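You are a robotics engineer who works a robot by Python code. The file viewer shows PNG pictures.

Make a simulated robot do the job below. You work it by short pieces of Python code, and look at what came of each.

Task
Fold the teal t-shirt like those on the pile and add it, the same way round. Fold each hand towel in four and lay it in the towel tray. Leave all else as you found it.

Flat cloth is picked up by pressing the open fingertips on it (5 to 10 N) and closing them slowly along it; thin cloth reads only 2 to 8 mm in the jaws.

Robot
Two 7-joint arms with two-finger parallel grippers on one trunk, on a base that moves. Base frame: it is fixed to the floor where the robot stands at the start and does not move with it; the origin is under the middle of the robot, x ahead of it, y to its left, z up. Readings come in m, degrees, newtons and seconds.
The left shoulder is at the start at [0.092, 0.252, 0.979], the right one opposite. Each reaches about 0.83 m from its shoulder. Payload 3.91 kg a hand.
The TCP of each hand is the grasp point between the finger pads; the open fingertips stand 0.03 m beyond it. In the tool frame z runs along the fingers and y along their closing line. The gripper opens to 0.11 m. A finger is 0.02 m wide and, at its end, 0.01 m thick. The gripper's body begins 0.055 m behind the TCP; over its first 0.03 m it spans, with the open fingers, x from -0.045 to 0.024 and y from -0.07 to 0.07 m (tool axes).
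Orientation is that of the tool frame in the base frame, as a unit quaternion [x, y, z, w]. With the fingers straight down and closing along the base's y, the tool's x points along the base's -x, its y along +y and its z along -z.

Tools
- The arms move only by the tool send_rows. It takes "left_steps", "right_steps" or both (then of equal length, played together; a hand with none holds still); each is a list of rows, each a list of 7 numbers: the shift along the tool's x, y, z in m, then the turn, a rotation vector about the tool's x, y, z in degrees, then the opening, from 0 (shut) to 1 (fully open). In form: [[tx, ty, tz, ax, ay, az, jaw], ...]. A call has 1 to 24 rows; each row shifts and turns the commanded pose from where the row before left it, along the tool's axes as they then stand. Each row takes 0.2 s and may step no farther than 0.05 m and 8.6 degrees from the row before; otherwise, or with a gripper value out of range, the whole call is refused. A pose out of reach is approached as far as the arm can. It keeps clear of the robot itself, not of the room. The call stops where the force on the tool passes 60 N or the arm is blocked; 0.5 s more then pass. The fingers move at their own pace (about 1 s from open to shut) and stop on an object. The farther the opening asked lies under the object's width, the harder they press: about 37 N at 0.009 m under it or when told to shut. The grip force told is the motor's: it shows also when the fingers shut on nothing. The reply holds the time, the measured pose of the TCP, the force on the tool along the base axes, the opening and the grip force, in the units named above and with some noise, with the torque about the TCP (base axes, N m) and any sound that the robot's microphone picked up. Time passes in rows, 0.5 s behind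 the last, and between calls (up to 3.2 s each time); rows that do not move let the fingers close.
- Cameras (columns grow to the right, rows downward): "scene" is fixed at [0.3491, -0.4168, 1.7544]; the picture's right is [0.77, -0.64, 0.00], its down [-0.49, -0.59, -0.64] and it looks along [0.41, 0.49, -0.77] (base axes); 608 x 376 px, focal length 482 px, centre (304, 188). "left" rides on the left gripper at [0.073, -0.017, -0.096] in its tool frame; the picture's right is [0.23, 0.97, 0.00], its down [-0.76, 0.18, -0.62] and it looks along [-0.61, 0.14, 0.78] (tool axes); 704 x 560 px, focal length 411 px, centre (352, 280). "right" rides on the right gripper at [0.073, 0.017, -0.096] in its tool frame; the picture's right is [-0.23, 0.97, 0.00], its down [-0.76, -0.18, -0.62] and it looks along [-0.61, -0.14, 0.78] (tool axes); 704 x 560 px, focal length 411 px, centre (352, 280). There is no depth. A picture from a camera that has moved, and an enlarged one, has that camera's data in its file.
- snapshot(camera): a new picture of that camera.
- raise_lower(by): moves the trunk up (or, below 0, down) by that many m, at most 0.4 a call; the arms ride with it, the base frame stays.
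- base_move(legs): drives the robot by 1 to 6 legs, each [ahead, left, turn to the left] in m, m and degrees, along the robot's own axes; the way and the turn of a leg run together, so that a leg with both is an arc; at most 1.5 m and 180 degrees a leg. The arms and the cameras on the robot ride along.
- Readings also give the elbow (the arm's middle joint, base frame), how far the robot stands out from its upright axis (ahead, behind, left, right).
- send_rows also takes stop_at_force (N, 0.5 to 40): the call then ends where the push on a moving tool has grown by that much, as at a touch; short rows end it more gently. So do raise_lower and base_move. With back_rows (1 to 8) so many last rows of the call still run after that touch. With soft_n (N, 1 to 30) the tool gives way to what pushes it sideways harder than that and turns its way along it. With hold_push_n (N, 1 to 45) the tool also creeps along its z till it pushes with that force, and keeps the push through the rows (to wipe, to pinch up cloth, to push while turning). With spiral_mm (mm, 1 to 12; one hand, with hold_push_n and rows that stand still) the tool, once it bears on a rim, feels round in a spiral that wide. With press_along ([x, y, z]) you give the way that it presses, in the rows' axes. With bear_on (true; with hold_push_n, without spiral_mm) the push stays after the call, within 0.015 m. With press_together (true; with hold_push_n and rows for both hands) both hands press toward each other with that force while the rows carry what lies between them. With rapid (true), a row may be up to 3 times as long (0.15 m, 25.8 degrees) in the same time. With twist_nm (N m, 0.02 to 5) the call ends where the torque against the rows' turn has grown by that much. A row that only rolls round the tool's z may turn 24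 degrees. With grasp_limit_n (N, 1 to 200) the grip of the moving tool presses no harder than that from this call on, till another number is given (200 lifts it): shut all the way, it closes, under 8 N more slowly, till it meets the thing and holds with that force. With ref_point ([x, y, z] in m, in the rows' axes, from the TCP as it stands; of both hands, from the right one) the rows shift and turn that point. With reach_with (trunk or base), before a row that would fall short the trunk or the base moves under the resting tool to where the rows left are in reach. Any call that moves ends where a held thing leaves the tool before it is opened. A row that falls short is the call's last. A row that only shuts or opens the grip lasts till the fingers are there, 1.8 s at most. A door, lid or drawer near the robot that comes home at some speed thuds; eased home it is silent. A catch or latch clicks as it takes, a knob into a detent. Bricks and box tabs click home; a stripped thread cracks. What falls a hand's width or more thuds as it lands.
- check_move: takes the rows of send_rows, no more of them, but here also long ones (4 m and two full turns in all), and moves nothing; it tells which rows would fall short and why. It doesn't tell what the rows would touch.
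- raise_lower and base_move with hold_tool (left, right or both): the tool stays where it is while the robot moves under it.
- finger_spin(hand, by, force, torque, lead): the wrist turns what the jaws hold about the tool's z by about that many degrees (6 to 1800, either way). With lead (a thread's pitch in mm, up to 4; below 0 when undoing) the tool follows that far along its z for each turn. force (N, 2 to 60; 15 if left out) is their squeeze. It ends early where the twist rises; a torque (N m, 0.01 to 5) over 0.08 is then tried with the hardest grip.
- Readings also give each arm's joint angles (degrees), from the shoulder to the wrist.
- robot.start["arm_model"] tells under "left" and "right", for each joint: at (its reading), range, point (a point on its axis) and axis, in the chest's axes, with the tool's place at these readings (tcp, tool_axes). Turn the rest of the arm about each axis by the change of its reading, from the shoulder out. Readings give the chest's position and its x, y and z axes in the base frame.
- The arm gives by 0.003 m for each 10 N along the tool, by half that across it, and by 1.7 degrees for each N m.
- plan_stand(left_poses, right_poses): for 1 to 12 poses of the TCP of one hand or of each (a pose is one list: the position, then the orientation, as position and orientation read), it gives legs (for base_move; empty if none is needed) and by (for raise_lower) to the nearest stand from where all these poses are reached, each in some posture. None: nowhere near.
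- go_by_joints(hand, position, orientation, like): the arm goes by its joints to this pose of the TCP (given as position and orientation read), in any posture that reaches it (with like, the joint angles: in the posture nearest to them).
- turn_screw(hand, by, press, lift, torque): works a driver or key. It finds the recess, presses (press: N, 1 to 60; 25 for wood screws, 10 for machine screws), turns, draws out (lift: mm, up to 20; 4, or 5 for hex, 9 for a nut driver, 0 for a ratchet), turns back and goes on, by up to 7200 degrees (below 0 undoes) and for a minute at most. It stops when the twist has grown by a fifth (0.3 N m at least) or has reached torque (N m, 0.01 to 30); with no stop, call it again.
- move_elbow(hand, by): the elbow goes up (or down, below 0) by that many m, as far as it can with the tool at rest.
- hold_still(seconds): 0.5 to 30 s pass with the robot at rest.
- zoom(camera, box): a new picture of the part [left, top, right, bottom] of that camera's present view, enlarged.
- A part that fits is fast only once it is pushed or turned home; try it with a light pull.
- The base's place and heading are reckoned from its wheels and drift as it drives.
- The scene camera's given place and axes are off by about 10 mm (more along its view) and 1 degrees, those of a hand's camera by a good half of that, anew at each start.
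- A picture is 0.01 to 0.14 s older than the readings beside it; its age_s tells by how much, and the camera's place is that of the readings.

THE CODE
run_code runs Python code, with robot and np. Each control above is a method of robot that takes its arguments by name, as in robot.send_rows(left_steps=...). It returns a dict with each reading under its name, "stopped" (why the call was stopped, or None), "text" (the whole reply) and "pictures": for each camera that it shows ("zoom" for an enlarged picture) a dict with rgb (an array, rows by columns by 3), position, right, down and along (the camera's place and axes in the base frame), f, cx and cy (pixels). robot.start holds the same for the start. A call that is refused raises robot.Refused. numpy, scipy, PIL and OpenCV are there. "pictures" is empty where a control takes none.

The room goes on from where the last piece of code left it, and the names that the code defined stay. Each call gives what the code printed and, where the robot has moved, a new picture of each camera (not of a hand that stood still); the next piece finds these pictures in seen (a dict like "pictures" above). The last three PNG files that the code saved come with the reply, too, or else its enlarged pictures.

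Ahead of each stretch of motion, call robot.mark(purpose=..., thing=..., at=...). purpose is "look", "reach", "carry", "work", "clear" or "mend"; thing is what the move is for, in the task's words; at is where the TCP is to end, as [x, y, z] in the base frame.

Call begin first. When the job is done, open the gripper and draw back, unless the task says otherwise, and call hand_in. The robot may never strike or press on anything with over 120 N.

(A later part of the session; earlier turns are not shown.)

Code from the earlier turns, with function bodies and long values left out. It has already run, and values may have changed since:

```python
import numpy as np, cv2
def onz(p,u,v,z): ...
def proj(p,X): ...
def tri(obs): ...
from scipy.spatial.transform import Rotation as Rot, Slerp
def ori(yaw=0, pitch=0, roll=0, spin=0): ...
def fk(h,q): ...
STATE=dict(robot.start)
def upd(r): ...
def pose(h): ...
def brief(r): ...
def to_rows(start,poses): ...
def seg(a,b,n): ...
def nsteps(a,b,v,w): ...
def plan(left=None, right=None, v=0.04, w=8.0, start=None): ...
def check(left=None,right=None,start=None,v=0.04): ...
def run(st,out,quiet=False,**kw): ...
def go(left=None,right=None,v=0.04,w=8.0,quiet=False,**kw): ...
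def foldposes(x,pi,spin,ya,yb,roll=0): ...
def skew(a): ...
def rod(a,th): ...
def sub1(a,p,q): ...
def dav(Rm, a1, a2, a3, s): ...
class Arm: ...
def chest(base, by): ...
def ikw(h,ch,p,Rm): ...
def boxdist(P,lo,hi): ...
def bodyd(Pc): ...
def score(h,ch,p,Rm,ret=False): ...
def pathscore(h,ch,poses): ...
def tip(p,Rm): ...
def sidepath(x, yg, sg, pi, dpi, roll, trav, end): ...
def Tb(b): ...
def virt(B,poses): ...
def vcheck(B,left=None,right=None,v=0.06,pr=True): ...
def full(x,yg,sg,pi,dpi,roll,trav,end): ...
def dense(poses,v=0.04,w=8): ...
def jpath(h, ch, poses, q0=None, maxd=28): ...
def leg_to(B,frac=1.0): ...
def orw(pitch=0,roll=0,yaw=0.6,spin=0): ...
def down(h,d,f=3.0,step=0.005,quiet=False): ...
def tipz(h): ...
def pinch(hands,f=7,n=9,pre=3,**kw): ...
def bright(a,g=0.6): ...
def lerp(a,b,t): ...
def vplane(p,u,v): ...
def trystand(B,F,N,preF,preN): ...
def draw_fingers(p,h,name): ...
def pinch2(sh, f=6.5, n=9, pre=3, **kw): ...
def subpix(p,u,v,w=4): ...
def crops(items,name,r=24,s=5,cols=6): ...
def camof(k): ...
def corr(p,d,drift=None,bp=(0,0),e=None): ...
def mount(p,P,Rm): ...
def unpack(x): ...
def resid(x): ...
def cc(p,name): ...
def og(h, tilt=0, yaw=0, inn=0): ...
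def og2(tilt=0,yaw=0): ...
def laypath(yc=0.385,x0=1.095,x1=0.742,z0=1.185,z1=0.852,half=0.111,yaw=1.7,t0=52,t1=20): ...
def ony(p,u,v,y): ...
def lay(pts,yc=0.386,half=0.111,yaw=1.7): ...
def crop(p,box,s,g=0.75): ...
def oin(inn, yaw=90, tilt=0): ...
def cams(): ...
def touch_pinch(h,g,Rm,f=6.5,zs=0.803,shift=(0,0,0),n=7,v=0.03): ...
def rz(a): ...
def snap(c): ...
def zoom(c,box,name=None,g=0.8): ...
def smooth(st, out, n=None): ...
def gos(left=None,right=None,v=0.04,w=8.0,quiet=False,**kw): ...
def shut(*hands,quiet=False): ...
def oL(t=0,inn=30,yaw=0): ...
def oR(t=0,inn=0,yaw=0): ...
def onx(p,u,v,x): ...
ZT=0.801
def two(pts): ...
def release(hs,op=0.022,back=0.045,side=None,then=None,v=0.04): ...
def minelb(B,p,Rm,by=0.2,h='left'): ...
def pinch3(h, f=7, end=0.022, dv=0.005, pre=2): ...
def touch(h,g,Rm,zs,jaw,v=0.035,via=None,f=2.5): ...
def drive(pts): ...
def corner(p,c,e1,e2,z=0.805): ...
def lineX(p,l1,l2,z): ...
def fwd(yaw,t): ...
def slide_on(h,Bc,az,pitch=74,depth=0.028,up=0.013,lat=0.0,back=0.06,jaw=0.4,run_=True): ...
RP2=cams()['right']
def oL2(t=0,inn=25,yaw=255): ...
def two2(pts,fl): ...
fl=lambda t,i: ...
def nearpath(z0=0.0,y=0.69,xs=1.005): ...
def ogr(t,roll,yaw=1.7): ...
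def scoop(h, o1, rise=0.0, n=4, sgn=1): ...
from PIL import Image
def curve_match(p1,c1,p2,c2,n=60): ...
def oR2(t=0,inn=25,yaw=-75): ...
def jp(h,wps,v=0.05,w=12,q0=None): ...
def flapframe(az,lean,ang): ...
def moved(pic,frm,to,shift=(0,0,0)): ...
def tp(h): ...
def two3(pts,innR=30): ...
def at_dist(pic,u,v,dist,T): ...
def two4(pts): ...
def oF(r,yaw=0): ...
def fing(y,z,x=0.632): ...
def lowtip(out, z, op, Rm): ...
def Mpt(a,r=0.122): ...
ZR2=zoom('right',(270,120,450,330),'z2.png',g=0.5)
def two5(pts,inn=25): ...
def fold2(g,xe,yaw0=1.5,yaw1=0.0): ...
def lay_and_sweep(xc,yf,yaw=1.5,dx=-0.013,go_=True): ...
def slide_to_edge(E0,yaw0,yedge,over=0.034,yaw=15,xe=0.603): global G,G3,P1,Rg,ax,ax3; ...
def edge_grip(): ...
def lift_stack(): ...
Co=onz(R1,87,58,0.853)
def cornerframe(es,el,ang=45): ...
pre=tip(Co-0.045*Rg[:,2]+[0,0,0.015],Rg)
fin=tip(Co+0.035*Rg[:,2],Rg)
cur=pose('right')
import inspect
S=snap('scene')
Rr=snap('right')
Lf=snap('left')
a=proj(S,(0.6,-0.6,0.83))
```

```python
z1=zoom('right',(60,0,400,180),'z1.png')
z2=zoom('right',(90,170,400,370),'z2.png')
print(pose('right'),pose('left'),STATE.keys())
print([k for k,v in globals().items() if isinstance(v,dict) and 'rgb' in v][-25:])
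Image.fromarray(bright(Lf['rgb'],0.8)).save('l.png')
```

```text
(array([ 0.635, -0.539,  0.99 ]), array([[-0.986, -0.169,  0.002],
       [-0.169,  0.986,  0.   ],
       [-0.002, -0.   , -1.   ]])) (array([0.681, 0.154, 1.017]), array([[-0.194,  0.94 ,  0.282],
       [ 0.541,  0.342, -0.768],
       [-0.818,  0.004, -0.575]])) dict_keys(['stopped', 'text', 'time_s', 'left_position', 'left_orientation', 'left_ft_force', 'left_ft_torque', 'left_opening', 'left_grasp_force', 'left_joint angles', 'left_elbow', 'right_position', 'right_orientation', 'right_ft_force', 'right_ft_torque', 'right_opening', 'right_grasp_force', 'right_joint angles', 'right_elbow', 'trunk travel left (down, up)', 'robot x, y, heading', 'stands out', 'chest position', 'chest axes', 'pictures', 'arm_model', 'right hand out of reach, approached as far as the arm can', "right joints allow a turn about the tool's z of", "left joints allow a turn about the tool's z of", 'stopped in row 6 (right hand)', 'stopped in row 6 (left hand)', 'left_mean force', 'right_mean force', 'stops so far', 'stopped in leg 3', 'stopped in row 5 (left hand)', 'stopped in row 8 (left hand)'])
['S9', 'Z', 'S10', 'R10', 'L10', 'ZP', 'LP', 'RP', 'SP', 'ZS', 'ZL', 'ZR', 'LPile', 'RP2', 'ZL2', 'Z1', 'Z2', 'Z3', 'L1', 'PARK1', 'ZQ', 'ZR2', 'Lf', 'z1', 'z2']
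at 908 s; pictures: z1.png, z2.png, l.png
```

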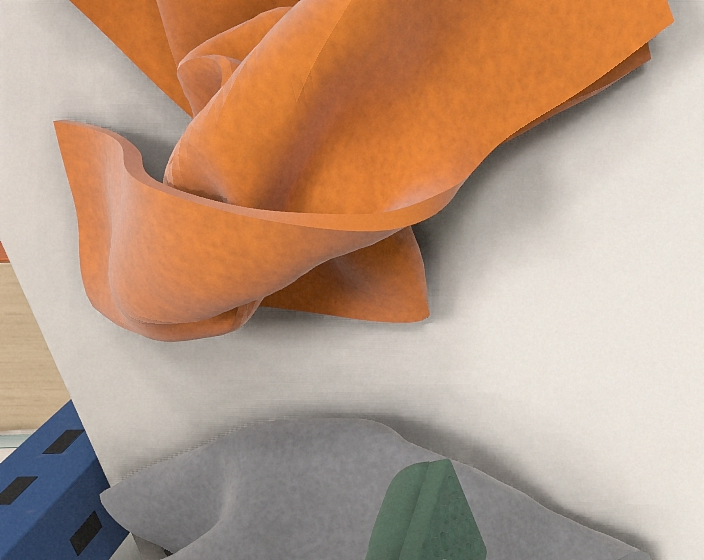

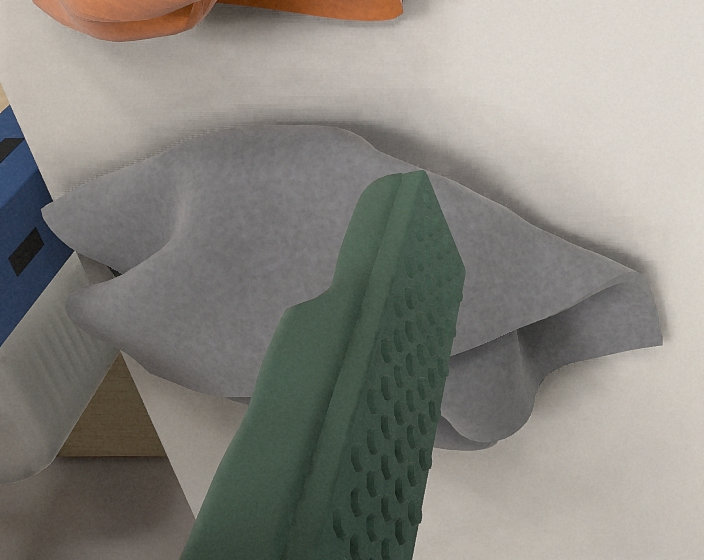

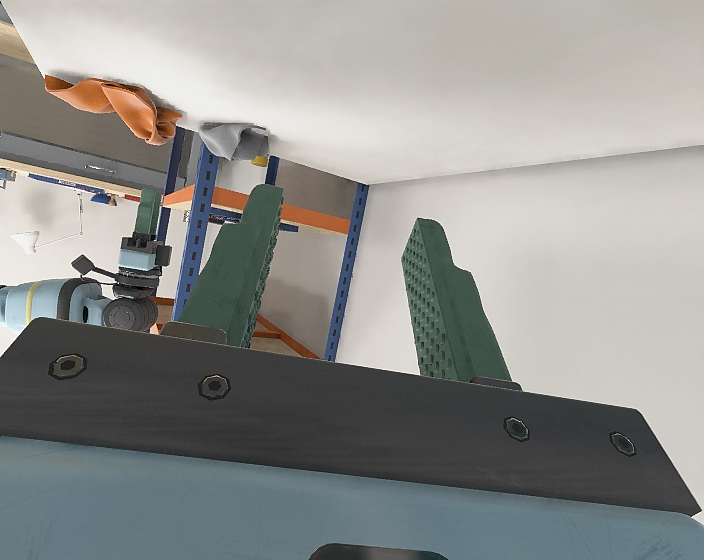

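```python
zl=zoom('left',(30,55,200,165),None)
im=bright(zl['rgb'],0.8); Image.fromarray(im).save('zl.png')
for nm,X in [('Co',(0.594,-0.673,0.853)),('Z',(0.587,-0.523,0.81)),('wall',(0.62,-0.61,0.862)),('pf',(0.667,-0.605,0.805))]:
    print(nm,proj(zl,X),proj(z1,X))
zl2=zoom('left',(180,105,290,180),'zl2.png')
```

```text
Co [429.616 398.666] [ 57.337 119.589]
Z [425.068 216.779] [670.087  19.098]
wall [490.363 411.208] [333.368 226.187]
pf [623.728 316.497] [427.776 319.571]
at 908 s; pictures: zl.png, zl2.png
```

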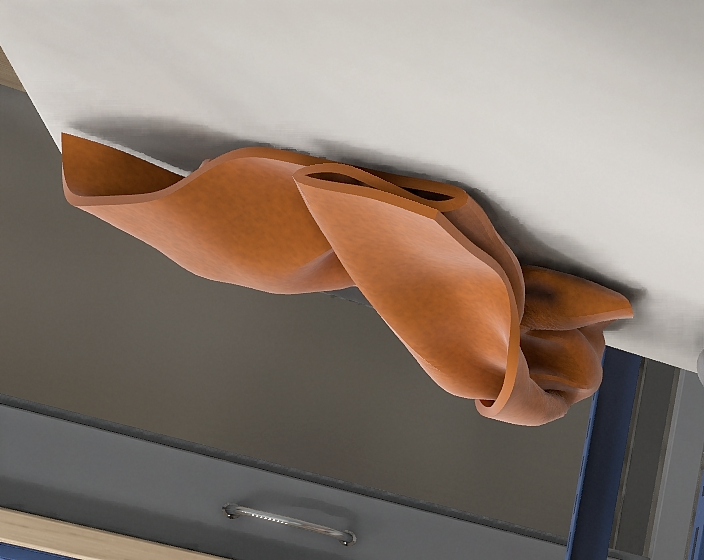

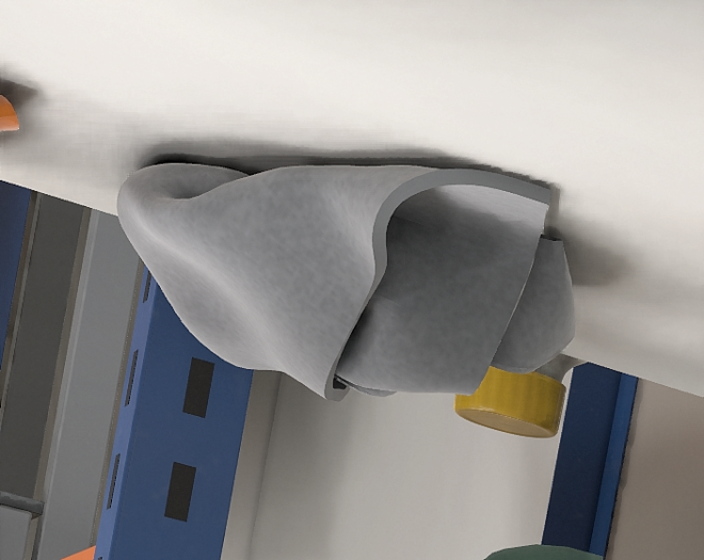

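```python
Co=np.array([0.594,-0.673,0.853]); es=np.array([0.15,1,0.05]); el=np.array([0.72,-0.1,-0.69])
q0=np.array(STATE['right_joint angles']); B0=STATE['robot x, y, heading']
def pathscore(h,wps,B=None,q0=None,start=None,v=0.05,w=12):
    st,out=plan(**{h:wps},v=v,w=w,start=start); P=[st[h]]+[o[:2] for o in out[h]]
    return jpath(h,chest(B or STATE['robot x, y, heading'],0.2),P,q0)
import time
t0=time.time()
for flip in (0,1):
  for ang in (35,45,55,65,75,90):
    row=[]
    for steep in (0,15,30):
        Rg=cornerframe(es,Rot.from_euler('y',steep,degrees=True).apply(el),ang)
        if flip: Rg=Rg@np.diag([-1,-1,1.])
        fin=tip(Co+0.035*cornerframe(es,el,45)[:,2],Rg); pre=(fin[0]-0.06*Rg[:,2],Rg)
        sc,Q,EW=pathscore('right',[pre,fin],q0=q0)
        row.append((round(float(sc),3),None if Q is None or sc<-0.5 else np.round(Q[-1]).astype(int).tolist()))
    print(flip,ang,row)
print(time.time()-t0)
```

```text
0 35 [(-1.0, None), (-1.0, None), (-1.0, None)]
0 45 [(-1.0, None), (0.033, [23, 65, 0, 55, 125, -81, 41]), (0.013, [41, 66, -14, 46, 118, -91, 52])]
0 55 [(-0.037, [181, 122, -156, 73, 120, -64, 37]), (-1.0, None), (0.054, [26, 70, -5, 62, 114, -79, 61])]
0 65 [(-1.0, None), (0.06, [114, 94, -124, 82, 146, -40, 43]), (0.093, [15, 73, 3, 74, 107, -71, 70])]
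0 75 [(-1.0, None), (0.047, [38, 98, -54, 92, 140, -25, 54]), (-1.0, None)]
0 90 [(-0.017, [-47, 150, -40, 107, 128, 64, 122]), (-1.0, None), (-1.0, None)]
1 35 [(-1.0, None), (-1.0, None), (-1.0, None)]
1 45 [(-1.0, None), (-1.0, None), (-0.001, [41, 66, -14, 46, 118, -91, -128])]
1 55 [(-0.037, [181, 122, -156, 73, 120, -64, -143]), (-1.0, None), (0.012, [117, 81, -134, 62, 159, -63, -138])]
1 65 [(-0.003, [139, 101, -148, 85, 157, -33, -158]), (-1.0, None), (-1.0, None)]
1 75 [(-1.0, None), (0.095, [64, 96, -77, 92, 131, -27, -120]), (-1.0, None)]
1 90 [(-0.022, [145, 112, -146, 107, 55, -25, -65]), (0.095, [18, 103, -38, 103, 75, -16, -56]), (-1.0, None)]
1.1518592834472656
at 908 s; pictures: none, as the robot has not moved
```

```python
def qcheck(left=None,right=None,start=None,v=0.04):
    st,out=plan(left,right,v=v,start=start)
    n=len(next(iter(out.values())))
    idx=list(range(n)) if n<=24 else list(np.round(np.linspace(0,n-1,24)).astype(int))
    r=robot.check_move(**{h+'_steps':to_rows(st[h],[out[h][i] for i in idx]) for h in out}); return r['text']
t0=time.time()
for flip in (0,1):
  for ang in (45,55,65,75,90):
    for steep in (0,15,30):
        Rg=cornerframe(es,Rot.from_euler('y',steep,degrees=True).apply(el),ang)
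        if flip: Rg=Rg@np.diag([-1,-1,1.])
        fin=tip(Co+0.035*cornerframe(es,el,45)[:,2],Rg); pre=(fin[0]-0.06*Rg[:,2],Rg)
        t=qcheck(right=[pre,fin])
        print(flip,ang,steep,np.round(Rg[:,2],2),np.round(Rg[:,0],2),t[:150].replace('\n',' '))
print(time.time()-t0)
```

```text
0 45 0 [ 0.62  0.65 -0.45] [-0.41  0.75  0.52] every row is in reach
0 45 15 [ 0.48  0.67 -0.57] [-0.27  0.72  0.64] every row is in reach
0 45 30 [ 0.31  0.7  -0.64] [-0.1   0.7   0.71] every row is in reach
0 55 0 [ 0.68  0.51 -0.53] [-0.29  0.85  0.43] right hand would fall short: row 15, 16 (row 15: joint 3, 5 at its end (1 is at the shoulder); short by 0.011 m and 0.0 degrees; another posture of th
0 55 15 [ 0.52  0.54 -0.67] [-0.18  0.83  0.53] every row is in reach
0 55 30 [ 0.33  0.57 -0.75] [-0.05  0.81  0.59] every row is in reach
0 65 0 [ 0.72  0.35 -0.6 ] [-0.17  0.93  0.34] every row is in reach
0 65 15 [ 0.54  0.38 -0.75] [-0.09  0.91  0.4 ] every row is in reach
0 65 30 [ 0.33  0.42 -0.85] [0.01 0.89 0.45] every row is in reach
0 75 0 [ 0.74  0.18 -0.65] [-0.04  0.97  0.23] every row is in reach
0 75 15 [ 0.55  0.22 -0.81] [0.01 0.96 0.27] every row is in reach
0 75 30 [ 0.32  0.26 -0.91] [0.07 0.95 0.3 ] every row is in reach
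0 90 0 [ 0.72 -0.07 -0.69] [0.15 0.99 0.05] every row is in reach
0 90 15 [ 0.53 -0.04 -0.85] [0.15 0.99 0.05] every row is in reach
0 90 30 [ 0.3   0.   -0.96] [0.15 0.99 0.05] every row is in reach
1 45 0 [ 0.62  0.65 -0.45] [ 0.41 -0.75 -0.52] right hand would fall short: row 13, 14, 15, 16 (row 13: joint 3, 5 at its end (1 is at the shoulder); short by 0.008 m and 3.0 degrees; another postu
1 45 15 [ 0.48  0.67 -0.57] [ 0.27 -0.72 -0.64] every row is in reach
1 45 30 [ 0.31  0.7  -0.64] [ 0.1  -0.7  -0.71] every row is in reach
1 55 0 [ 0.68  0.51 -0.53] [ 0.29 -0.85 -0.43] right hand would fall short: row 14, 15 (row 14: joint 1, 3 at its end (1 is at the shoulder); short by 0.02 m and 0.0 degrees; another posture of the
1 55 15 [ 0.52  0.54 -0.67] [ 0.18 -0.83 -0.53] every row is in reach
1 55 30 [ 0.33  0.57 -0.75] [ 0.05 -0.81 -0.59] every row is in reach
1 65 0 [ 0.72  0.35 -0.6 ] [ 0.17 -0.93 -0.34] every row is in reach
1 65 15 [ 0.54  0.38 -0.75] [ 0.09 -0.91 -0.4 ] every row is in reach
1 65 30 [ 0.33  0.42 -0.85] [-0.01 -0.89 -0.45] every row is in reach
1 75 0 [ 0.74  0.18 -0.65] [ 0.04 -0.97 -0.23] every row is in reach
1 75 15 [ 0.55  0.22 -0.81] [-0.01 -0.96 -0.27] every row is in reach
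1 75 30 [ 0.32  0.26 -0.91] [-0.07 -0.95 -0.3 ] every row is in reach
1 90 0 [ 0.72 -0.07 -0.69] [-0.15 -0.99 -0.05] every row is in reach
1 90 15 [ 0.53 -0.04 -0.85] [-0.15 -0.99 -0.05] every row is in reach
1 90 30 [ 0.3   0.   -0.96] [-0.15 -0.99 -0.05] every row is in reach
2.803757429122925
at 908 s; pictures: scene
```

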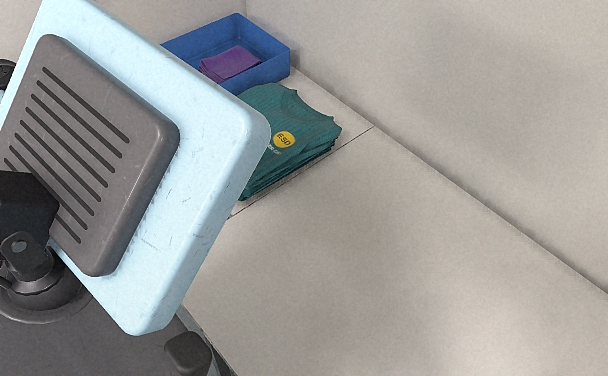

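```python
el2=Rot.from_euler('y',12,degrees=True).apply(el)
Rg=cornerframe(es,el2,45); dg=Rg[:,2]
fin=tip(Co+0.04*dg,Rg); pre=(fin[0]-0.085*dg,Rg)
print(np.round(Rg,2),pre[0],fin[0])
hang=[tip((0.60,-0.62,0.96),ori(-50,10,20)),tip((0.60,-0.48,1.12),ori(0,0,10)),tip((0.60,-0.25,1.23),ori(50)),tip((0.60,-0.15,1.235),ori(90))]
print(qcheck(right=[pre,fin]+hang))
yl,yr=0.15,-0.145
pts=[(0.61,0.28,0.61,0.28,0),(0.62,0.2,0.62,0.2,0),(0.77,0.085,0.77,0.085,3),(0.73,0.09,0.73,0.09,14),(0.68,0.06,0.68,0.06,28),(0.60,0.018,0.60,0.018,38)]
Wr=[tip((c,yr,ZT+d),oR(t,27)) for a,b,c,d,t in pts]
r=robot.check_move(right_steps=to_rows(pose('right'),[(*w[:2],0.5) for w in [pre,fin]+hang+Wr])); print(r['text'])
```

```text
[[-0.3   0.81  0.51]
 [ 0.73 -0.15  0.67]
 [ 0.62  0.57 -0.55]] [ 0.556 -0.723  0.894] [ 0.599 -0.666  0.848]
right hand would fall short: row 23, 24 (row 23: joint 2 at its end (1 is at the shoulder); short by 0.008 m and 3.0 degrees; another posture of the arm reaches the last pose; with reach_with the robot looks for a place from which the rows are in reach)
right hand would fall short: row 6, 7, 9 (row 6: joint 2 at its end (1 is at the shoulder); short by 0.048 m and 19.0 degrees; another posture of the arm reaches the last pose; with reach_with the robot looks for a place from which the rows are in reach)
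at 908 s; pictures: scene
```

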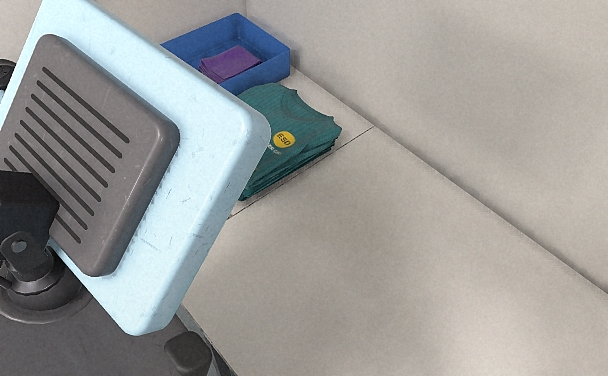

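```python
def lcheck(h,wps):
    r=robot.check_move(**{h+'_steps':to_rows(pose(h),[(*w[:2],0.5) for w in wps])}); return r['text'][:260]
for y in (-0.12,-0.2,-0.28):
  for inn in (0,20,35):
    hang=[tip((0.60,-0.62,0.96),ori(-50,10,20)),tip((0.60,-0.48,1.12),ori(10,0,inn*0.7+5)),tip((0.60,y,1.235),oR(0,inn))]
    print(y,inn,lcheck('right',[pre,fin]+hang+Wr))
for p,Rm in Wr+[tip((0.6,-0.15,1.235),oR(0,27))]:
    o=score('right',chest(B0,0.2),p,Rm,True); Q,s,E,W=o; i=s.argmax(); k=s>0.01
    print(round(s[i],3),np.round(Q[i]),np.round(E[i],2),np.round(W,2),k.sum())
```

```text
-0.12 0 right hand would fall short: row 5, 6, 8 (row 5: joint 2 at its end (1 is at the shoulder); short by 0.074 m and 15.0 degrees; another posture of the arm reaches the last pose; with reach_with the robot looks for a place from which the rows are in reach)
-0.12 20 right hand would fall short: row 8 (row 8: joint 1, 2 at its end (1 is at the shoulder); short by 0.025 m and 0.0 degrees; another posture of the arm reaches the last pose; with reach_with the robot looks for a place from which the rows are in reach)
-0.12 35 right hand would fall short: row 8 (row 8: joint 1, 2 at its end (1 is at the shoulder); short by 0.025 m and 0.0 degrees; another posture of the arm reaches the last pose; with reach_with the robot looks for a place from which the rows are in reach)
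-0.2 0 right hand would fall short: row 8 (row 8: joint 1, 2 at its end (1 is at the shoulder); short by 0.025 m and 0.0 degrees; another posture of the arm reaches the last pose; with reach_with the robot looks for a place from which the rows are in reach)
-0.2 20 right hand would fall short: row 8 (row 8: joint 1, 2 at its end (1 is at the shoulder); short by 0.025 m and 0.0 degrees; another posture of the arm reaches the last pose; with reach_with the robot looks for a place from which the rows are in reach)
-0.2 35 right hand would fall short: row 8 (row 8: joint 1, 2 at its end (1 is at the shoulder); short by 0.025 m and 0.0 degrees; another posture of the arm reaches the last pose; with reach_with the robot looks for a place from which the rows are in reach)
-0.28 0 right hand would fall short: row 8 (row 8: joint 1, 2 at its end (1 is at the shoulder); short by 0.025 m and 0.0 degrees; another posture of the arm reaches the last pose; with reach_with the robot looks for a place from which the rows are in reach)
-0.28 20 right hand would fall short: row 8 (row 8: joint 1, 2 at its end (1 is at the shoulder); short by 0.025 m and 0.0 degrees; another posture of the arm reaches the last pose; with reach_with the robot looks for a place from which the rows are in reach)
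-0.28 35 right hand would fall short: row 8 (row 8: joint 1, 2 at its end (1 is at the shoulder); short by 0.025 m and 0.0 degrees; another posture of the arm reaches the last pose; with reach_with the robot looks for a place from which the rows are in reach)
0.085 [ 143.   44. -109.  118.  122.  -58.  -25.] [ 0.47 -0.52  1.31] [ 0.61 -0.24  1.28] 49
0.083 [ 141.   40. -121.  119.  117.  -45.  -28.] [ 0.49 -0.51  1.3 ] [ 0.62 -0.24  1.2 ] 52
0.116 [ 112.   30. -107.   82.  -68.   51.  131.] [ 0.55 -0.45  1.17] [ 0.76 -0.24  1.08] 56
0.14 [ 109.   39. -102.  102.   85.  -46.  -30.] [ 0.52 -0.5   1.16] [ 0.68 -0.24  1.08] 50
0.081 [ 115.   40. -121.  120.   41.  -36.    9.] [ 0.52 -0.51  1.18] [ 0.59 -0.24  1.03] 35
0.04 [ 109.   38. -134.  132.   -1.  -52.   38.] [ 0.52 -0.5   1.14] [ 0.48 -0.24  0.97] 16
0.094 [142.  41. -82. 105. 129. -84. -19.] [ 0.48 -0.51  1.32] [ 0.6  -0.25  1.43] 42
at 908 s; pictures: scene
```

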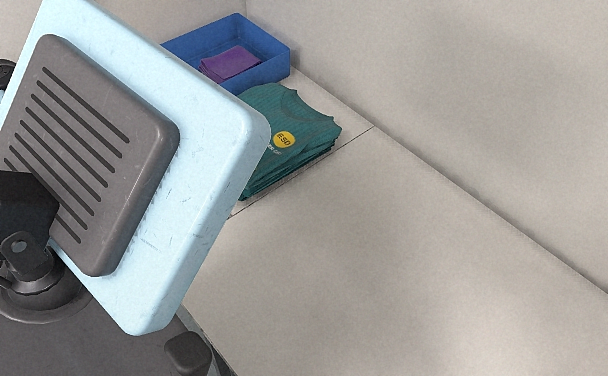

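```python
def fam(h,p,Rm,B=None,thr=0.0,step=5):
    Q,s,E,W=score(h,chest(B or STATE['robot x, y, heading'],0.2),p,Rm,True); k=np.where(s>thr)[0]
    for i in k[::step]: print(i,np.round(Q[i]).astype(int),round(s[i],3),np.round(E[i],2))
    print('--')
fam('right',*fin,step=3)
fam('right',*tip((0.60,-0.48,1.12),ori(10,0,24)))
fam('right',*tip((0.60,-0.2,1.235),oR(0,27)))
r=robot.check_move(right_steps=to_rows(pose('right'),[(*w[:2],0.5) for w in [pre,fin]])); print({k:v for k,v in r.items() if k!='pictures'})
```

```text
46 [-65 131 -28  57  76  90 166] 0.003 [ 0.45 -0.57  1.16]
49 [-61 124 -18  57  63  83 168] 0.012 [ 0.43 -0.59  1.17]
118 [ -65  131  -28   57 -104  -90  -14] 0.003 [ 0.45 -0.57  1.16]
121 [ -61  124  -18   57 -117  -83  -12] 0.017 [ 0.43 -0.59  1.17]
124 [ -58  118   -7   57 -131  -77   -7] 0.027 [ 0.4  -0.61  1.18]
127 [ -58  111    7   57 -145  -72   -2] 0.027 [ 0.37 -0.62  1.17]
130 [ -64  104   26   57 -161  -69    5] 0.006 [ 0.34 -0.63  1.16]
146 [  21   60   11   57  -62   83 -139] 0.048 [ 0.27 -0.6   1.02]
149 [  24   53   21   57  -75   90 -137] 0.048 [ 0.28 -0.58  0.99]
152 [  29   47   31   57  -88   97 -136] 0.048 [ 0.3  -0.56  0.97]
155 [  34   42   40   57 -102  104 -136] 0.036 [ 0.32 -0.55  0.95]
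158 [  41   37   50   57 -116  111 -139] 0.013 [ 0.34 -0.53  0.95]
181 [ 97  34 124  57 116 112 168] 0.011 [ 0.49 -0.52  1.09]
184 [104  38 133  57 102 105 166] 0.021 [ 0.49 -0.54  1.12]
187 [110  44 143  57  89  97 165] 0.014 [ 0.47 -0.55  1.14]
205 [  93   81 -118   57    3   67 -167] 0.017 [ 0.32 -0.63  1.14]
208 [  50   81  -62   57  -13   68 -159] 0.043 [ 0.29 -0.63  1.11]
211 [  26   76  -26   57  -29   71 -152] 0.048 [ 0.28 -0.63  1.09]
214 [  20   69   -7   57  -44   75 -145] 0.048 [ 0.27 -0.62  1.06]
217 [ 20  62   7  57 122 -81  39] 0.048 [ 0.27 -0.61  1.03]
220 [ 23  56  18  57 109 -87  43] 0.048 [ 0.28 -0.59  1.  ]
223 [ 27  49  28  57  96 -94  44] 0.048 [ 0.29 -0.57  0.98]
226 [  32   44   37   57   83 -102   44] 0.044 [ 0.31 -0.55  0.96]
229 [  38   38   47   57   69 -109   42] 0.02 [ 0.33 -0.53  0.95]
252 [  95   33  121   57  -59 -114  -10] 0.004 [ 0.49 -0.51  1.08]
255 [ 101   37  130   57  -73 -107  -14] 0.027 [ 0.49 -0.53  1.11]
258 [ 108   42  140   57  -86 -100  -15] 0.024 [ 0.48 -0.55  1.14]
281 [ 39  79 -47  57 162 -69  24] 0.008 [ 0.29 -0.63  1.11]
284 [ 23  74 -18  57 146 -72  31] 0.048 [ 0.28 -0.63  1.08]
287 [ 20  67  -2  57 132 -77  36] 0.048 [ 0.27 -0.62  1.05]
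--
1 [  -9  105   45   97  -52   97 -170] 0.008 [ 0.32 -0.63  1.26]
62 [ 10 143 -12  97 -12  74 155] 0.015 [ 0.33 -0.52  1.43]
72 [ -1 108  34  97 131 -94   8] 0.07 [ 0.31 -0.62  1.28]
135 [ 11 139  -9  97 164 -75 -21] 0.002 [ 0.32 -0.53  1.42]
140 [ 11 121   8  97 144 -83  -4] 0.066 [ 0.31 -0.59  1.35]
147 [ 143   79 -101   97  -57  103 -165] 0.023 [ 0.33 -0.63  1.22]
185 [139 -13  96  97  63 111  88] 0.013 [ 0.55 -0.27  1.32]
190 [156  -8 117  97  50  95  99] 0.046 [ 0.5  -0.29  1.4 ]
218 [ 159   77 -120   97  125 -100   13] 0.037 [ 0.32 -0.63  1.24]
256 [ 135  -13   92   97 -114 -115  -94] 0.002 [ 0.55 -0.27  1.31]
261 [ 153   -9  113   97 -127  -98  -84] 0.046 [ 0.51 -0.29  1.39]
266 [ 168    0  132   97 -143  -84  -70] 0.006 [ 0.45 -0.34  1.44]
--
0 [ -3 139  51 106 -26  70 134] 0.028 [ 0.38 -0.51  1.41]
5 [-28 131  85 106 -44  82 152] 0.052 [ 0.44 -0.54  1.33]
10 [-55 136 121 106 -59  98 164] 0.025 [ 0.49 -0.53  1.25]
72 [ -3 139  51 106 154 -70 -46] 0.028 [ 0.38 -0.51  1.41]
77 [-28 131  85 106 136 -82 -28] 0.052 [ 0.44 -0.54  1.33]
82 [-55 136 121 106 121 -98 -16] 0.035 [ 0.49 -0.53  1.25]
146 [ 168   45 -116  106  -34   74  142] 0.006 [ 0.4  -0.53  1.38]
151 [140  48 -80 106 -51  88 157] 0.049 [ 0.46 -0.54  1.3 ]
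156 [116  39 -47 106 -63 106 168] 0.012 [ 0.52 -0.51  1.22]
221 [152  49 -95 106 136 -82 -28] 0.061 [ 0.44 -0.54  1.33]
226 [125  44 -59 106 121 -98 -16] 0.055 [ 0.49 -0.53  1.25]
--
{'stopped': None, 'text': 'every row is in reach', 'every row is in reach': ''}
at 908 s; pictures: scene
```

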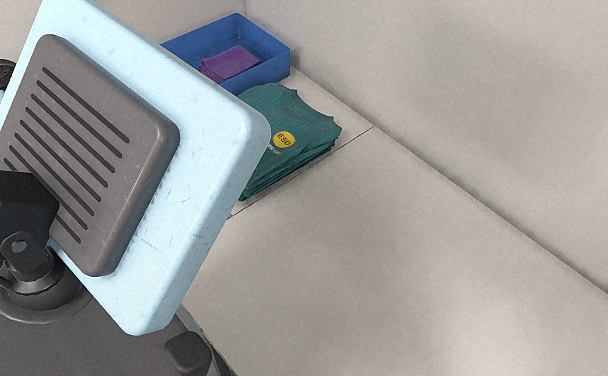

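```python
def dcheck(h,wps,n=24):
    # dense check: sample the path at n rows
    st,out=plan(**{h:wps},v=0.04,w=8); o=out[h]; idx=np.round(np.linspace(0,len(o)-1,n)).astype(int)
    r=robot.check_move(**{h+'_steps':to_rows(st[h],[o[i] for i in idx])}); return r['text'][:200]
cands={}
for x1 in (0.6,0.66):
 for z1_ in (0.95,1.02,1.1):
  for y1 in (-0.45,-0.33):
   for roll in (10,30):
    hang=[tip((0.60,-0.63,0.92),ori(-55,0,30)@np.eye(3)),tip((x1,y1,z1_),ori(10,0,roll)),tip((0.60,-0.2,1.235),oR(0,27))]
    hang[0]=(fin[0]+[0,0.02,0.07],Rg)
    t=lcheck('right',[pre,fin]+hang+Wr)
    print(x1,z1_,y1,roll,t[:110])
```

```text
0.6 0.95 -0.45 10 right hand would fall short: row 8 (row 8: joint 1, 2 at its end (1 is at the shoulder); short by 0.024 m and 
0.6 0.95 -0.45 30 every row is in reach
0.6 0.95 -0.33 10 right hand would fall short: row 8 (row 8: joint 1, 2 at its end (1 is at the shoulder); short by 0.025 m and 
0.6 0.95 -0.33 30 every row is in reach
0.6 1.02 -0.45 10 right hand would fall short: row 8 (row 8: joint 1, 2 at its end (1 is at the shoulder); short by 0.025 m and 
0.6 1.02 -0.45 30 right hand would fall short: row 8 (row 8: joint 1, 2 at its end (1 is at the shoulder); short by 0.025 m and 
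0.6 1.02 -0.33 10 right hand would fall short: row 8 (row 8: joint 1, 2 at its end (1 is at the shoulder); short by 0.025 m and 
0.6 1.02 -0.33 30 right hand would fall short: row 8 (row 8: joint 1, 2 at its end (1 is at the shoulder); short by 0.025 m and 
0.6 1.1 -0.45 10 right hand would fall short: row 8 (row 8: joint 1, 2 at its end (1 is at the shoulder); short by 0.025 m and 
0.6 1.1 -0.45 30 right hand would fall short: row 8 (row 8: joint 1, 2 at its end (1 is at the shoulder); short by 0.024 m and 
0.6 1.1 -0.33 10 right hand would fall short: row 8 (row 8: joint 1, 2 at its end (1 is at the shoulder); short by 0.025 m and 
0.6 1.1 -0.33 30 right hand would fall short: row 8 (row 8: joint 1, 2 at its end (1 is at the shoulder); short by 0.025 m and 
0.66 0.95 -0.45 10 every row is in reach
0.66 0.95 -0.45 30 every row is in reach
0.66 0.95 -0.33 10 every row is in reach
0.66 0.95 -0.33 30 every row is in reach
0.66 1.02 -0.45 10 every row is in reach
0.66 1.02 -0.45 30 every row is in reach
0.66 1.02 -0.33 10 right hand would fall short: row 8 (row 8: joint 1, 2 at its end (1 is at the shoulder); short by 0.025 m and 
0.66 1.02 -0.33 30 every row is in reach
0.66 1.1 -0.45 10 right hand would fall short: row 8 (row 8: joint 1, 2 at its end (1 is at the shoulder); short by 0.025 m and 
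0.66 1.1 -0.45 30 every row is in reach
0.66 1.1 -0.33 10 right hand would fall short: row 8 (row 8: joint 1, 2 at its end (1 is at the shoulder); short by 0.025 m and 
0.66 1.1 -0.33 30 right hand would fall short: row 8 (row 8: joint 1, 2 at its end (1 is at the shoulder); short by 0.025 m and
at 908 s; pictures: scene
```

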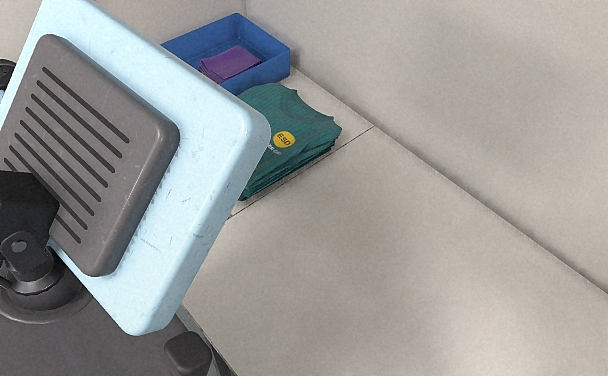

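```python
TOP=dict(Rr); TOPZ=dict(z1); SIDE=dict(zl)
robot.mark(purpose='reach',thing='orange hand towel',at=[float(v) for v in fin[0]])
W=[(pre[0],Rg,0.45)]
c=check(right=W)
if 'every row' in c['text']: r=gos(right=W,v=0.03,w=7)
```

```text
every row is in reach
t=913.8 stopped=None base=[0.1997, -0.0567, -0.6]
 left: p=[0.6813, 0.1543, 1.0171] q=[0.509, 0.727, -0.263, 0.378] F=[0.0, -0.3, 0.3] open=0.048 grip=0.0 j=[109.8, 70.7, -95.6, 116.1, 119.9, -35.5, -43.5] elb=[0.3951, 0.4989, 1.1661]
 right: p=[0.5564, -0.7233, 0.8947] q=[0.592, 0.651, 0.473, -0.045] F=[-1.0, 0.6, 0.6] open=0.0508 grip=0.0 j=[33.5, 84.4, -42.1, 48.3, 164.9, -81.0, 21.6] elb=[0.28, -0.637, 1.1289]
at 914 s; pictures: scene, right
```

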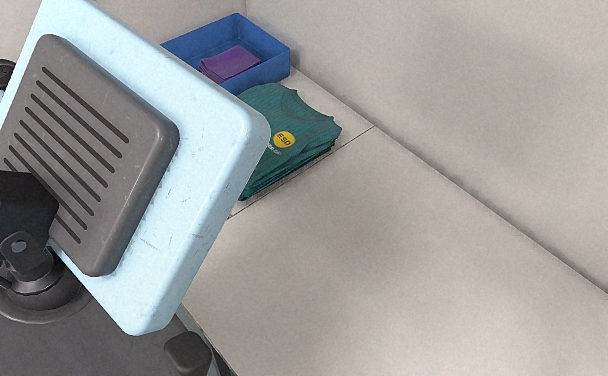

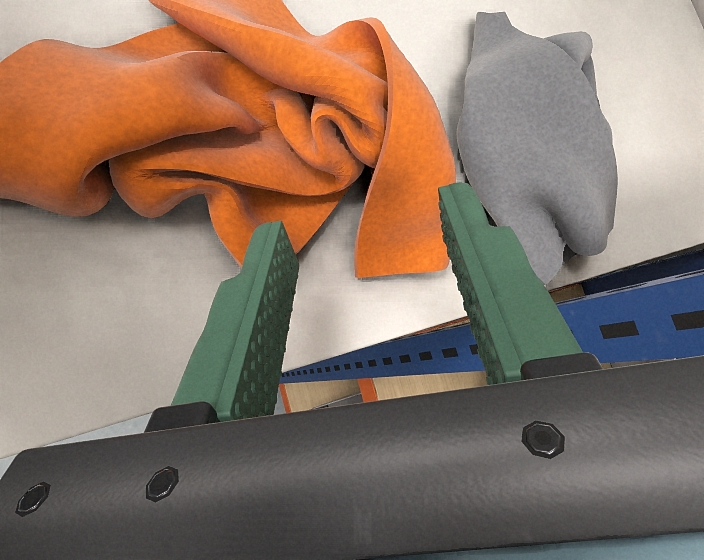

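```python
P2=cams()['right']
z2=zoom('right',(270,80,520,300),'z2.png')
Image.fromarray(bright(TOPZ['rgb'],0.8)).save('z1.png')
print(proj(z2,Co),proj(P2,Co))
X,e=tri([(TOP,86.5,58),(P2,356,277)]); print(X,e)
```

```text
[260.431 234.351] [359.045 172.05 ]
[ 0.604 -0.709  0.796] [array([-0.8,  3.5]), array([-3.8, -0.5])]
at 914 s; pictures: z2.png, z1.png
```

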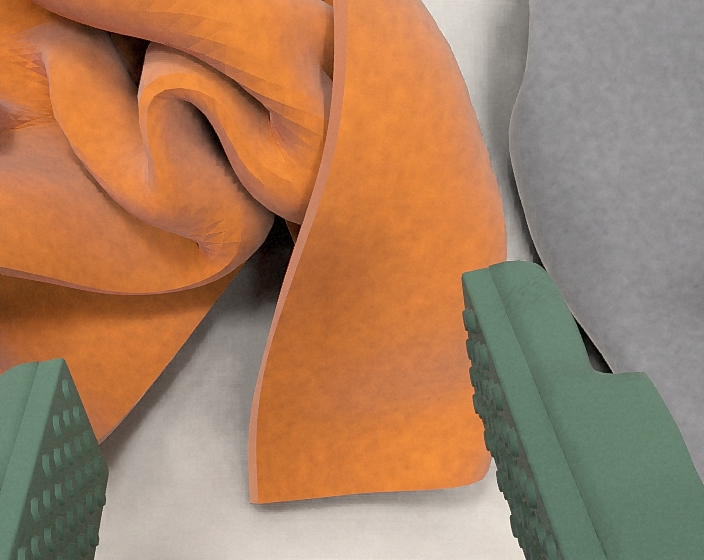

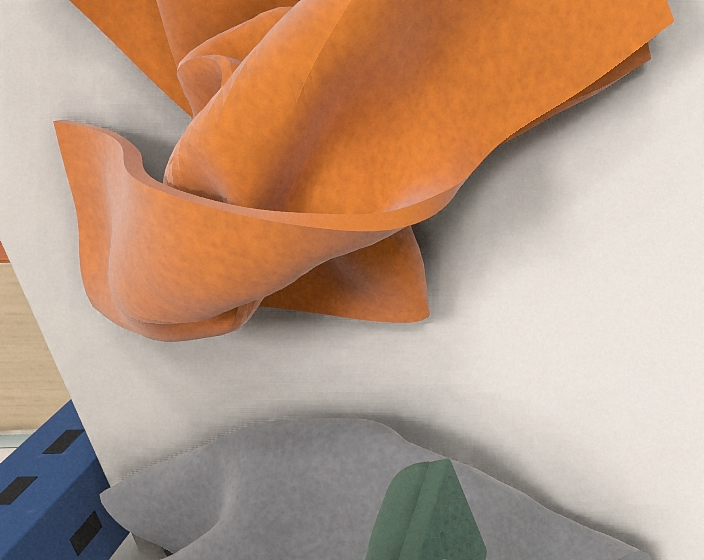

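```python
print(onz(z2,253,503,ZT+0.002),onz(TOPZ,54,121,ZT+0.002))
se2=[(253,503),(252,450),(257,400),(272,330),(295,260),(318,190),(333,120),(340,50),(340,0)]
se1=[(54,122),(80,124),(105,129),(122,140),(133,165),(150,183),(190,198),(240,210),(300,220),(350,222),(400,218)]
curve_match(z2,se2,TOPZ,se1,200)
print('long')
le2=[(300,500),(350,495),(400,490),(450,487),(480,482)]
le1=[(54,122),(62,160),(74,200),(79,250),(86,295),(100,318),(130,335),(170,341)]
curve_match(z2,le2,TOPZ,le1,200)
for u,v in le2: print(onz(z2,u,v,ZT+0.002))
print('other corner',onz(z2,100,445,ZT+0.003))
```

```text
[ 0.603 -0.711  0.803] [ 0.602 -0.704  0.803]
(253, 503) [ 0.652 -0.7    0.71 ] 0.0 (234, 208)
(252, 450) [ 0.652 -0.685  0.72 ] 0.0 (260, 213)
(257, 400) [ 0.646 -0.675  0.742] 0.2 (262, 214)
(272, 330) [ 0.613 -0.678  0.815] 0.1 (137, 169)
(295, 260) [ 0.615 -0.669  0.829] 3.6 (150, 183)
(318, 190) [ 0.613 -0.662  0.845] 16.4 (150, 183)
(333, 120) [ 0.61  -0.655  0.858] 22.4 (150, 183)
(340, 50) [ 0.608 -0.649  0.869] 21.5 (150, 183)
(340, 0) [ 0.606 -0.645  0.876] 16.6 (150, 183)
long
(300, 500) [ 0.619 -0.712  0.795] 0.7 (67, 178)
(350, 495) [ 0.631 -0.714  0.796] 0.3 (76, 220)
(400, 490) [ 0.642 -0.716  0.799] 0.3 (81, 260)
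(450, 487) [ 0.656 -0.719  0.8  ] 0.3 (90, 301)
(480, 482) [ 0.674 -0.719  0.788] 6.7 (130, 335)
[ 0.614 -0.713  0.803]
[ 0.626 -0.715  0.803]
[ 0.64  -0.717  0.803]
[ 0.653 -0.719  0.803]
[ 0.662 -0.72   0.803]
other corner [ 0.574 -0.692  0.804]
at 914 s; pictures: none, as the robot has not moved
```

```python
z3=zoom('right',(0,0,400,310),'z3.png')
for k in ['RP2','ZR2','ZQ','PARK1','R10','RP','ZR']:
    v=globals()[k]; print(k,np.round(v['position'],3),np.round(v['along'],2),v['f'])
Image.fromarray(bright(ZR2['rgb'],0.8)).save('a.png'); Image.fromarray(bright(RP2['rgb'],0.8)).save('b.png')
print(P2['position'],TOP['position'],SIDE['position'])
```

```text
RP2 [ 0.629 -0.121  0.934] [0.51 0.78 0.37] 410.9
ZR2 [ 0.676 -0.123  0.92 ] [0.67 0.67 0.34] 1095.6
ZQ [0.916 0.557 1.062] [ 0.4   0.55 -0.73] 1377.4
PARK1 [ 0.497 -0.325  1.117] [ 0.79 -0.15 -0.59] 410.9
R10 [0.625 0.082 1.115] [ 0.63  0.27 -0.73] 410.9
RP [0.632 0.023 1.122] [ 0.54  0.32 -0.78] 410.9
ZR [ 0.561 -0.538  1.082] [ 0.62 -0.04 -0.78] 876.5
[ 0.501 -0.734  0.998] [ 0.561 -0.538  1.082] [0.622 0.27  1.013]
at 914 s; pictures: z3.png, a.png, b.png
```

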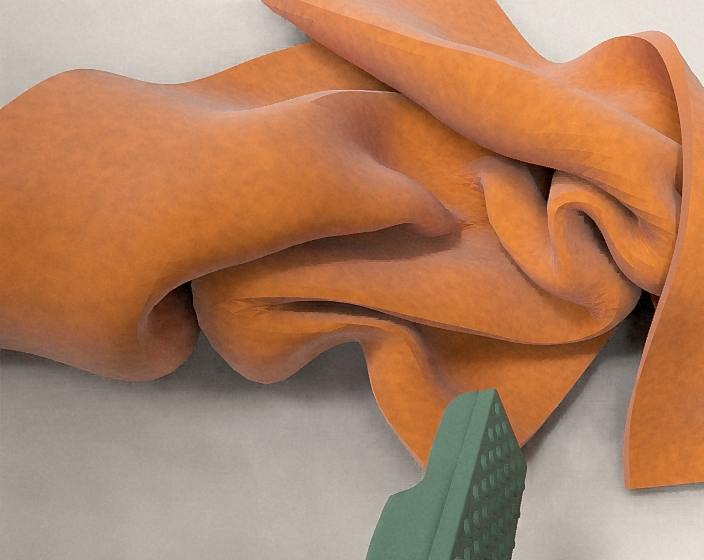

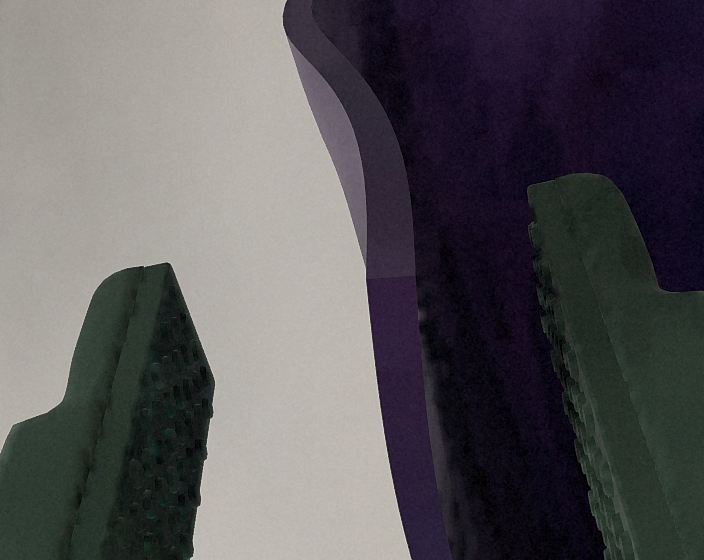

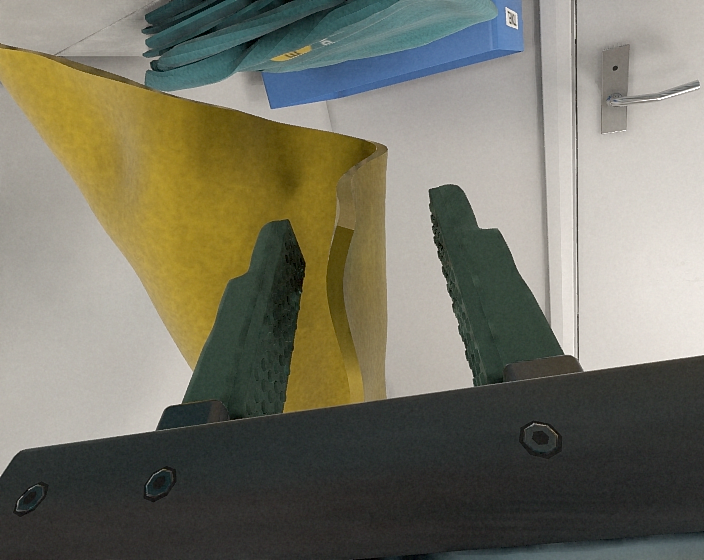

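```python
cT=[(190,198),(240,210),(300,220),(350,222),(400,218),(430,208),(460,187),(500,143),(580,85),(673,19)]
cS=[(440,212),(470,232),(495,255),(512,290),(515,340),(512,380),(500,403),(485,412),(478,403)]
c3=[(693,140),(692,105),(680,68),(660,38),(635,35),(600,48),(560,62),(540,55),(510,20)]
print('S-T'); curve_match(SIDE,cS,TOPZ,cT,300)
print('3-S'); curve_match(z3,c3,SIDE,cS,300)
print('3-T'); curve_match(z3,c3,TOPZ,cT,300)
print(onz(z3,460,535,ZT+0.002),onz(z3,530,345,ZT+0.008),onz(z3,365,360,ZT+0.008),onz(z3,610,340,ZT+0.003))
```

```text
S-T
(440, 212) [ 0.592 -0.529  0.805] 0.1 (646, 38)
(470, 232) [ 0.602 -0.55   0.804] 0.0 (576, 88)
(495, 255) [ 0.612 -0.569  0.805] 0.3 (515, 132)
(512, 290) [ 0.621 -0.581  0.814] 0.0 (473, 173)
(515, 340) [ 0.625 -0.65   0.82 ] 0.0 (240, 210)
(512, 380) [ 0.625 -0.611  0.845] 9.3 (349, 222)
(500, 403) [ 0.622 -0.608  0.857] 9.5 (349, 222)
(485, 412) [ 0.618 -0.619  0.861] 0.0 (295, 219)
(478, 403) [ 0.614 -0.643  0.854] 0.0 (208, 202)
3-S
(693, 140) [ 0.625 -0.631  0.855] 13.8 (500, 403)
(692, 105) [ 0.626 -0.623  0.857] 19.6 (500, 403)
(680, 68) [ 0.625 -0.613  0.859] 16.9 (500, 403)
(660, 38) [ 0.624 -0.603  0.859] 6.3 (500, 403)
(635, 35) [ 0.626 -0.593  0.849] 0.0 (512, 379)
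(600, 48) [ 0.625 -0.583  0.833] 0.0 (515, 339)
(560, 62) [ 0.621 -0.574  0.817] 0.2 (512, 292)
(540, 55) [ 0.617 -0.568  0.812] 0.3 (505, 275)
(510, 20) [ 0.613 -0.552  0.809] 0.0 (495, 255)
3-T
(693, 140) [ 0.612 -0.641  0.87 ] 20.8 (190, 198)
(692, 105) [ 0.609 -0.637  0.877] 15.6 (190, 198)
(680, 68) [ 0.607 -0.632  0.882] 0.0 (195, 199)
(660, 38) [ 0.617 -0.612  0.869] 0.0 (314, 221)
(635, 35) [ 0.621 -0.599  0.855] 0.4 (385, 219)
(600, 48) [ 0.622 -0.587  0.837] 0.2 (441, 201)
(560, 62) [ 0.618 -0.578  0.821] 0.4 (478, 168)
(540, 55) [ 0.614 -0.573  0.818] 0.7 (495, 148)
(510, 20) [ 0.607 -0.562  0.819] 0.2 (533, 119)
[ 0.55  -0.711  0.803] [ 0.584 -0.663  0.809] [ 0.537 -0.66   0.809] [ 0.613 -0.664  0.804]
at 914 s; pictures: none, as the robot has not moved
```

```python
gc=np.array([0.621,-0.598,0.832])
for yw in (-90,-80):
  for rl in (0,10):
    Rc=ori(yw,-rl)
    W=[tip((0.60,-0.65,0.915),Rot.from_matrix(Rg).__mul__(Rot.from_rotvec(0.5*Rot.from_matrix(Rg.T@Rc).as_rotvec())).as_matrix()),tip(gc-0.055*Rc[:,2],Rc),tip(gc,Rc)]
    for hy in (-90,0,90):
      hang=[tip((0.64,-0.5,0.97),ori(yw+(hy-yw)*0.3,0,10)),tip((0.60,-0.2,1.235),Rot.from_euler('x',20,degrees=True).as_matrix()@ori(hy))]
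      Wr0=[tip((c,yr,ZT+d),oR(t,0)) for a,b,c,d,t in pts]
      print(yw,rl,hy,lcheck('right',W+hang+[tip((0.55,-0.25,0.92),ori(70,72))]+Wr0)[:130])
```

```text
-90 0 -90 right hand would fall short: row 6, 7, 8, 9, 10, 11, 12 (row 6: joint 4 at its end (1 is at the shoulder); short by 0.208 m and 99
-90 0 0 every row is in reach
-90 0 90 every row is in reach
-90 10 -90 right hand would fall short: row 6, 7 (row 6: joint 4 at its end (1 is at the shoulder); short by 0.208 m and 99.0 degrees; anothe
-90 10 0 every row is in reach
-90 10 90 every row is in reach
-80 0 -90 right hand would fall short: row 6, 7, 8, 9, 10, 11, 12 (row 6: joint 4 at its end (1 is at the shoulder); short by 0.208 m and 99
-80 0 0 every row is in reach
-80 0 90 every row is in reach
-80 10 -90 right hand would fall short: row 6, 7 (row 6: joint 4 at its end (1 is at the shoulder); short by 0.208 m and 99.0 degrees; anothe
-80 10 0 every row is in reach
-80 10 90 every row is in reach
at 914 s; pictures: scene
```

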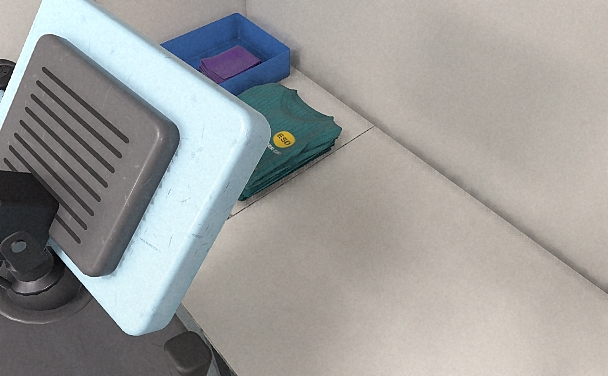

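```python
Rc=ori(-90,0)
robot.mark(purpose='reach',thing='orange hand towel',at=[0.621,-0.598,0.862])
Rm_=(Rot.from_matrix(Rg)*Rot.from_rotvec(0.55*Rot.from_matrix(Rg.T@Rc).as_rotvec())).as_matrix()
W=[tip((0.60,-0.648,0.905),Rm_)+(0.42,),tip(gc+[0,0,0.05],Rc)+(0.4,)]
c=check(right=W)
if 'every row' in c['text']: r=gos(right=W,v=0.025,w=6)
```

```text
every row is in reach
t=917.7 stopped=None base=[0.1998, -0.0567, -0.6]
 left: p=[0.6814, 0.1543, 1.0171] q=[0.51, 0.726, -0.264, 0.378] F=[0.0, -0.2, 0.4] open=0.048 grip=0.1 j=[109.3, 70.5, -95.8, 115.8, 120.0, -35.3, -44.0] elb=[0.395, 0.4991, 1.168]
 right: p=[0.6207, -0.5984, 0.9116] q=[0.705, 0.709, 0.003, 0.004] F=[-0.5, 0.2, 0.4] open=0.0449 grip=0.1 j=[-16.6, 125.9, -4.8, 95.3, 124.1, -43.6, 91.5] elb=[0.392, -0.5801, 1.31]
at 918 s; pictures: scene, right
```

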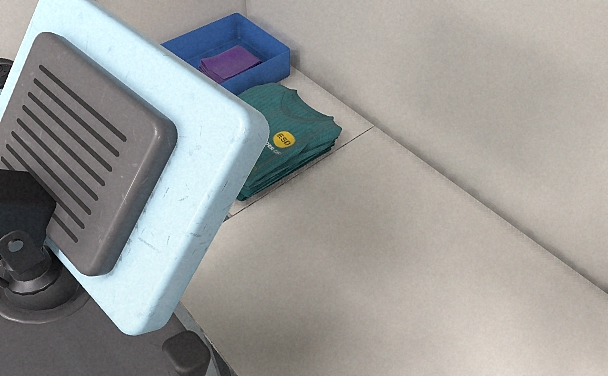

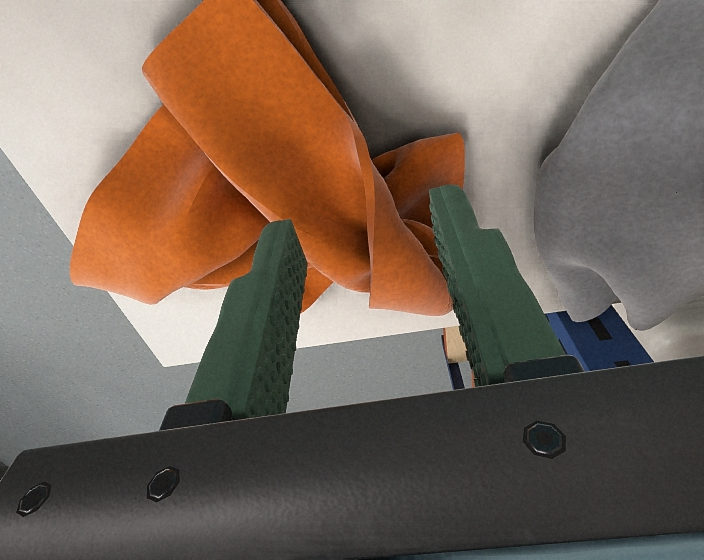

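```python
P3=cams()['right']
z4=zoom('right',(260,90,480,320),None)
from PIL import ImageDraw
def draw(pic,ptsl,name,g=0.8):
    im=Image.fromarray(bright(pic['rgb'],g)); d=ImageDraw.Draw(im)
    for X,col in ptsl:
        u,v=proj(pic,X); d.ellipse([u-3,v-3,u+3,v+3],fill=col)
    im.save(name)
def pads(p,Rm,op):
    return [(p+a*Rm[:,0]*0.01+b*Rm[:,1]*op/2,'blue' if b>0 else 'cyan') for a in (-1,1) for b in (-1,1)]
draw(z4,pads(gc,Rc,0.044)+[((0.62,-0.605,0.86),'red'),((0.621,-0.581,0.818),'red'),((0.614,-0.643,0.854),'red')],'z4.png')
draw(z3,pads(gc,Rc,0.044),'z3.png')
draw(TOPZ,pads(gc,Rc,0.044),'z1.png')
```

```text
at 918 s; pictures: z4.png, z3.png, z1.png
```

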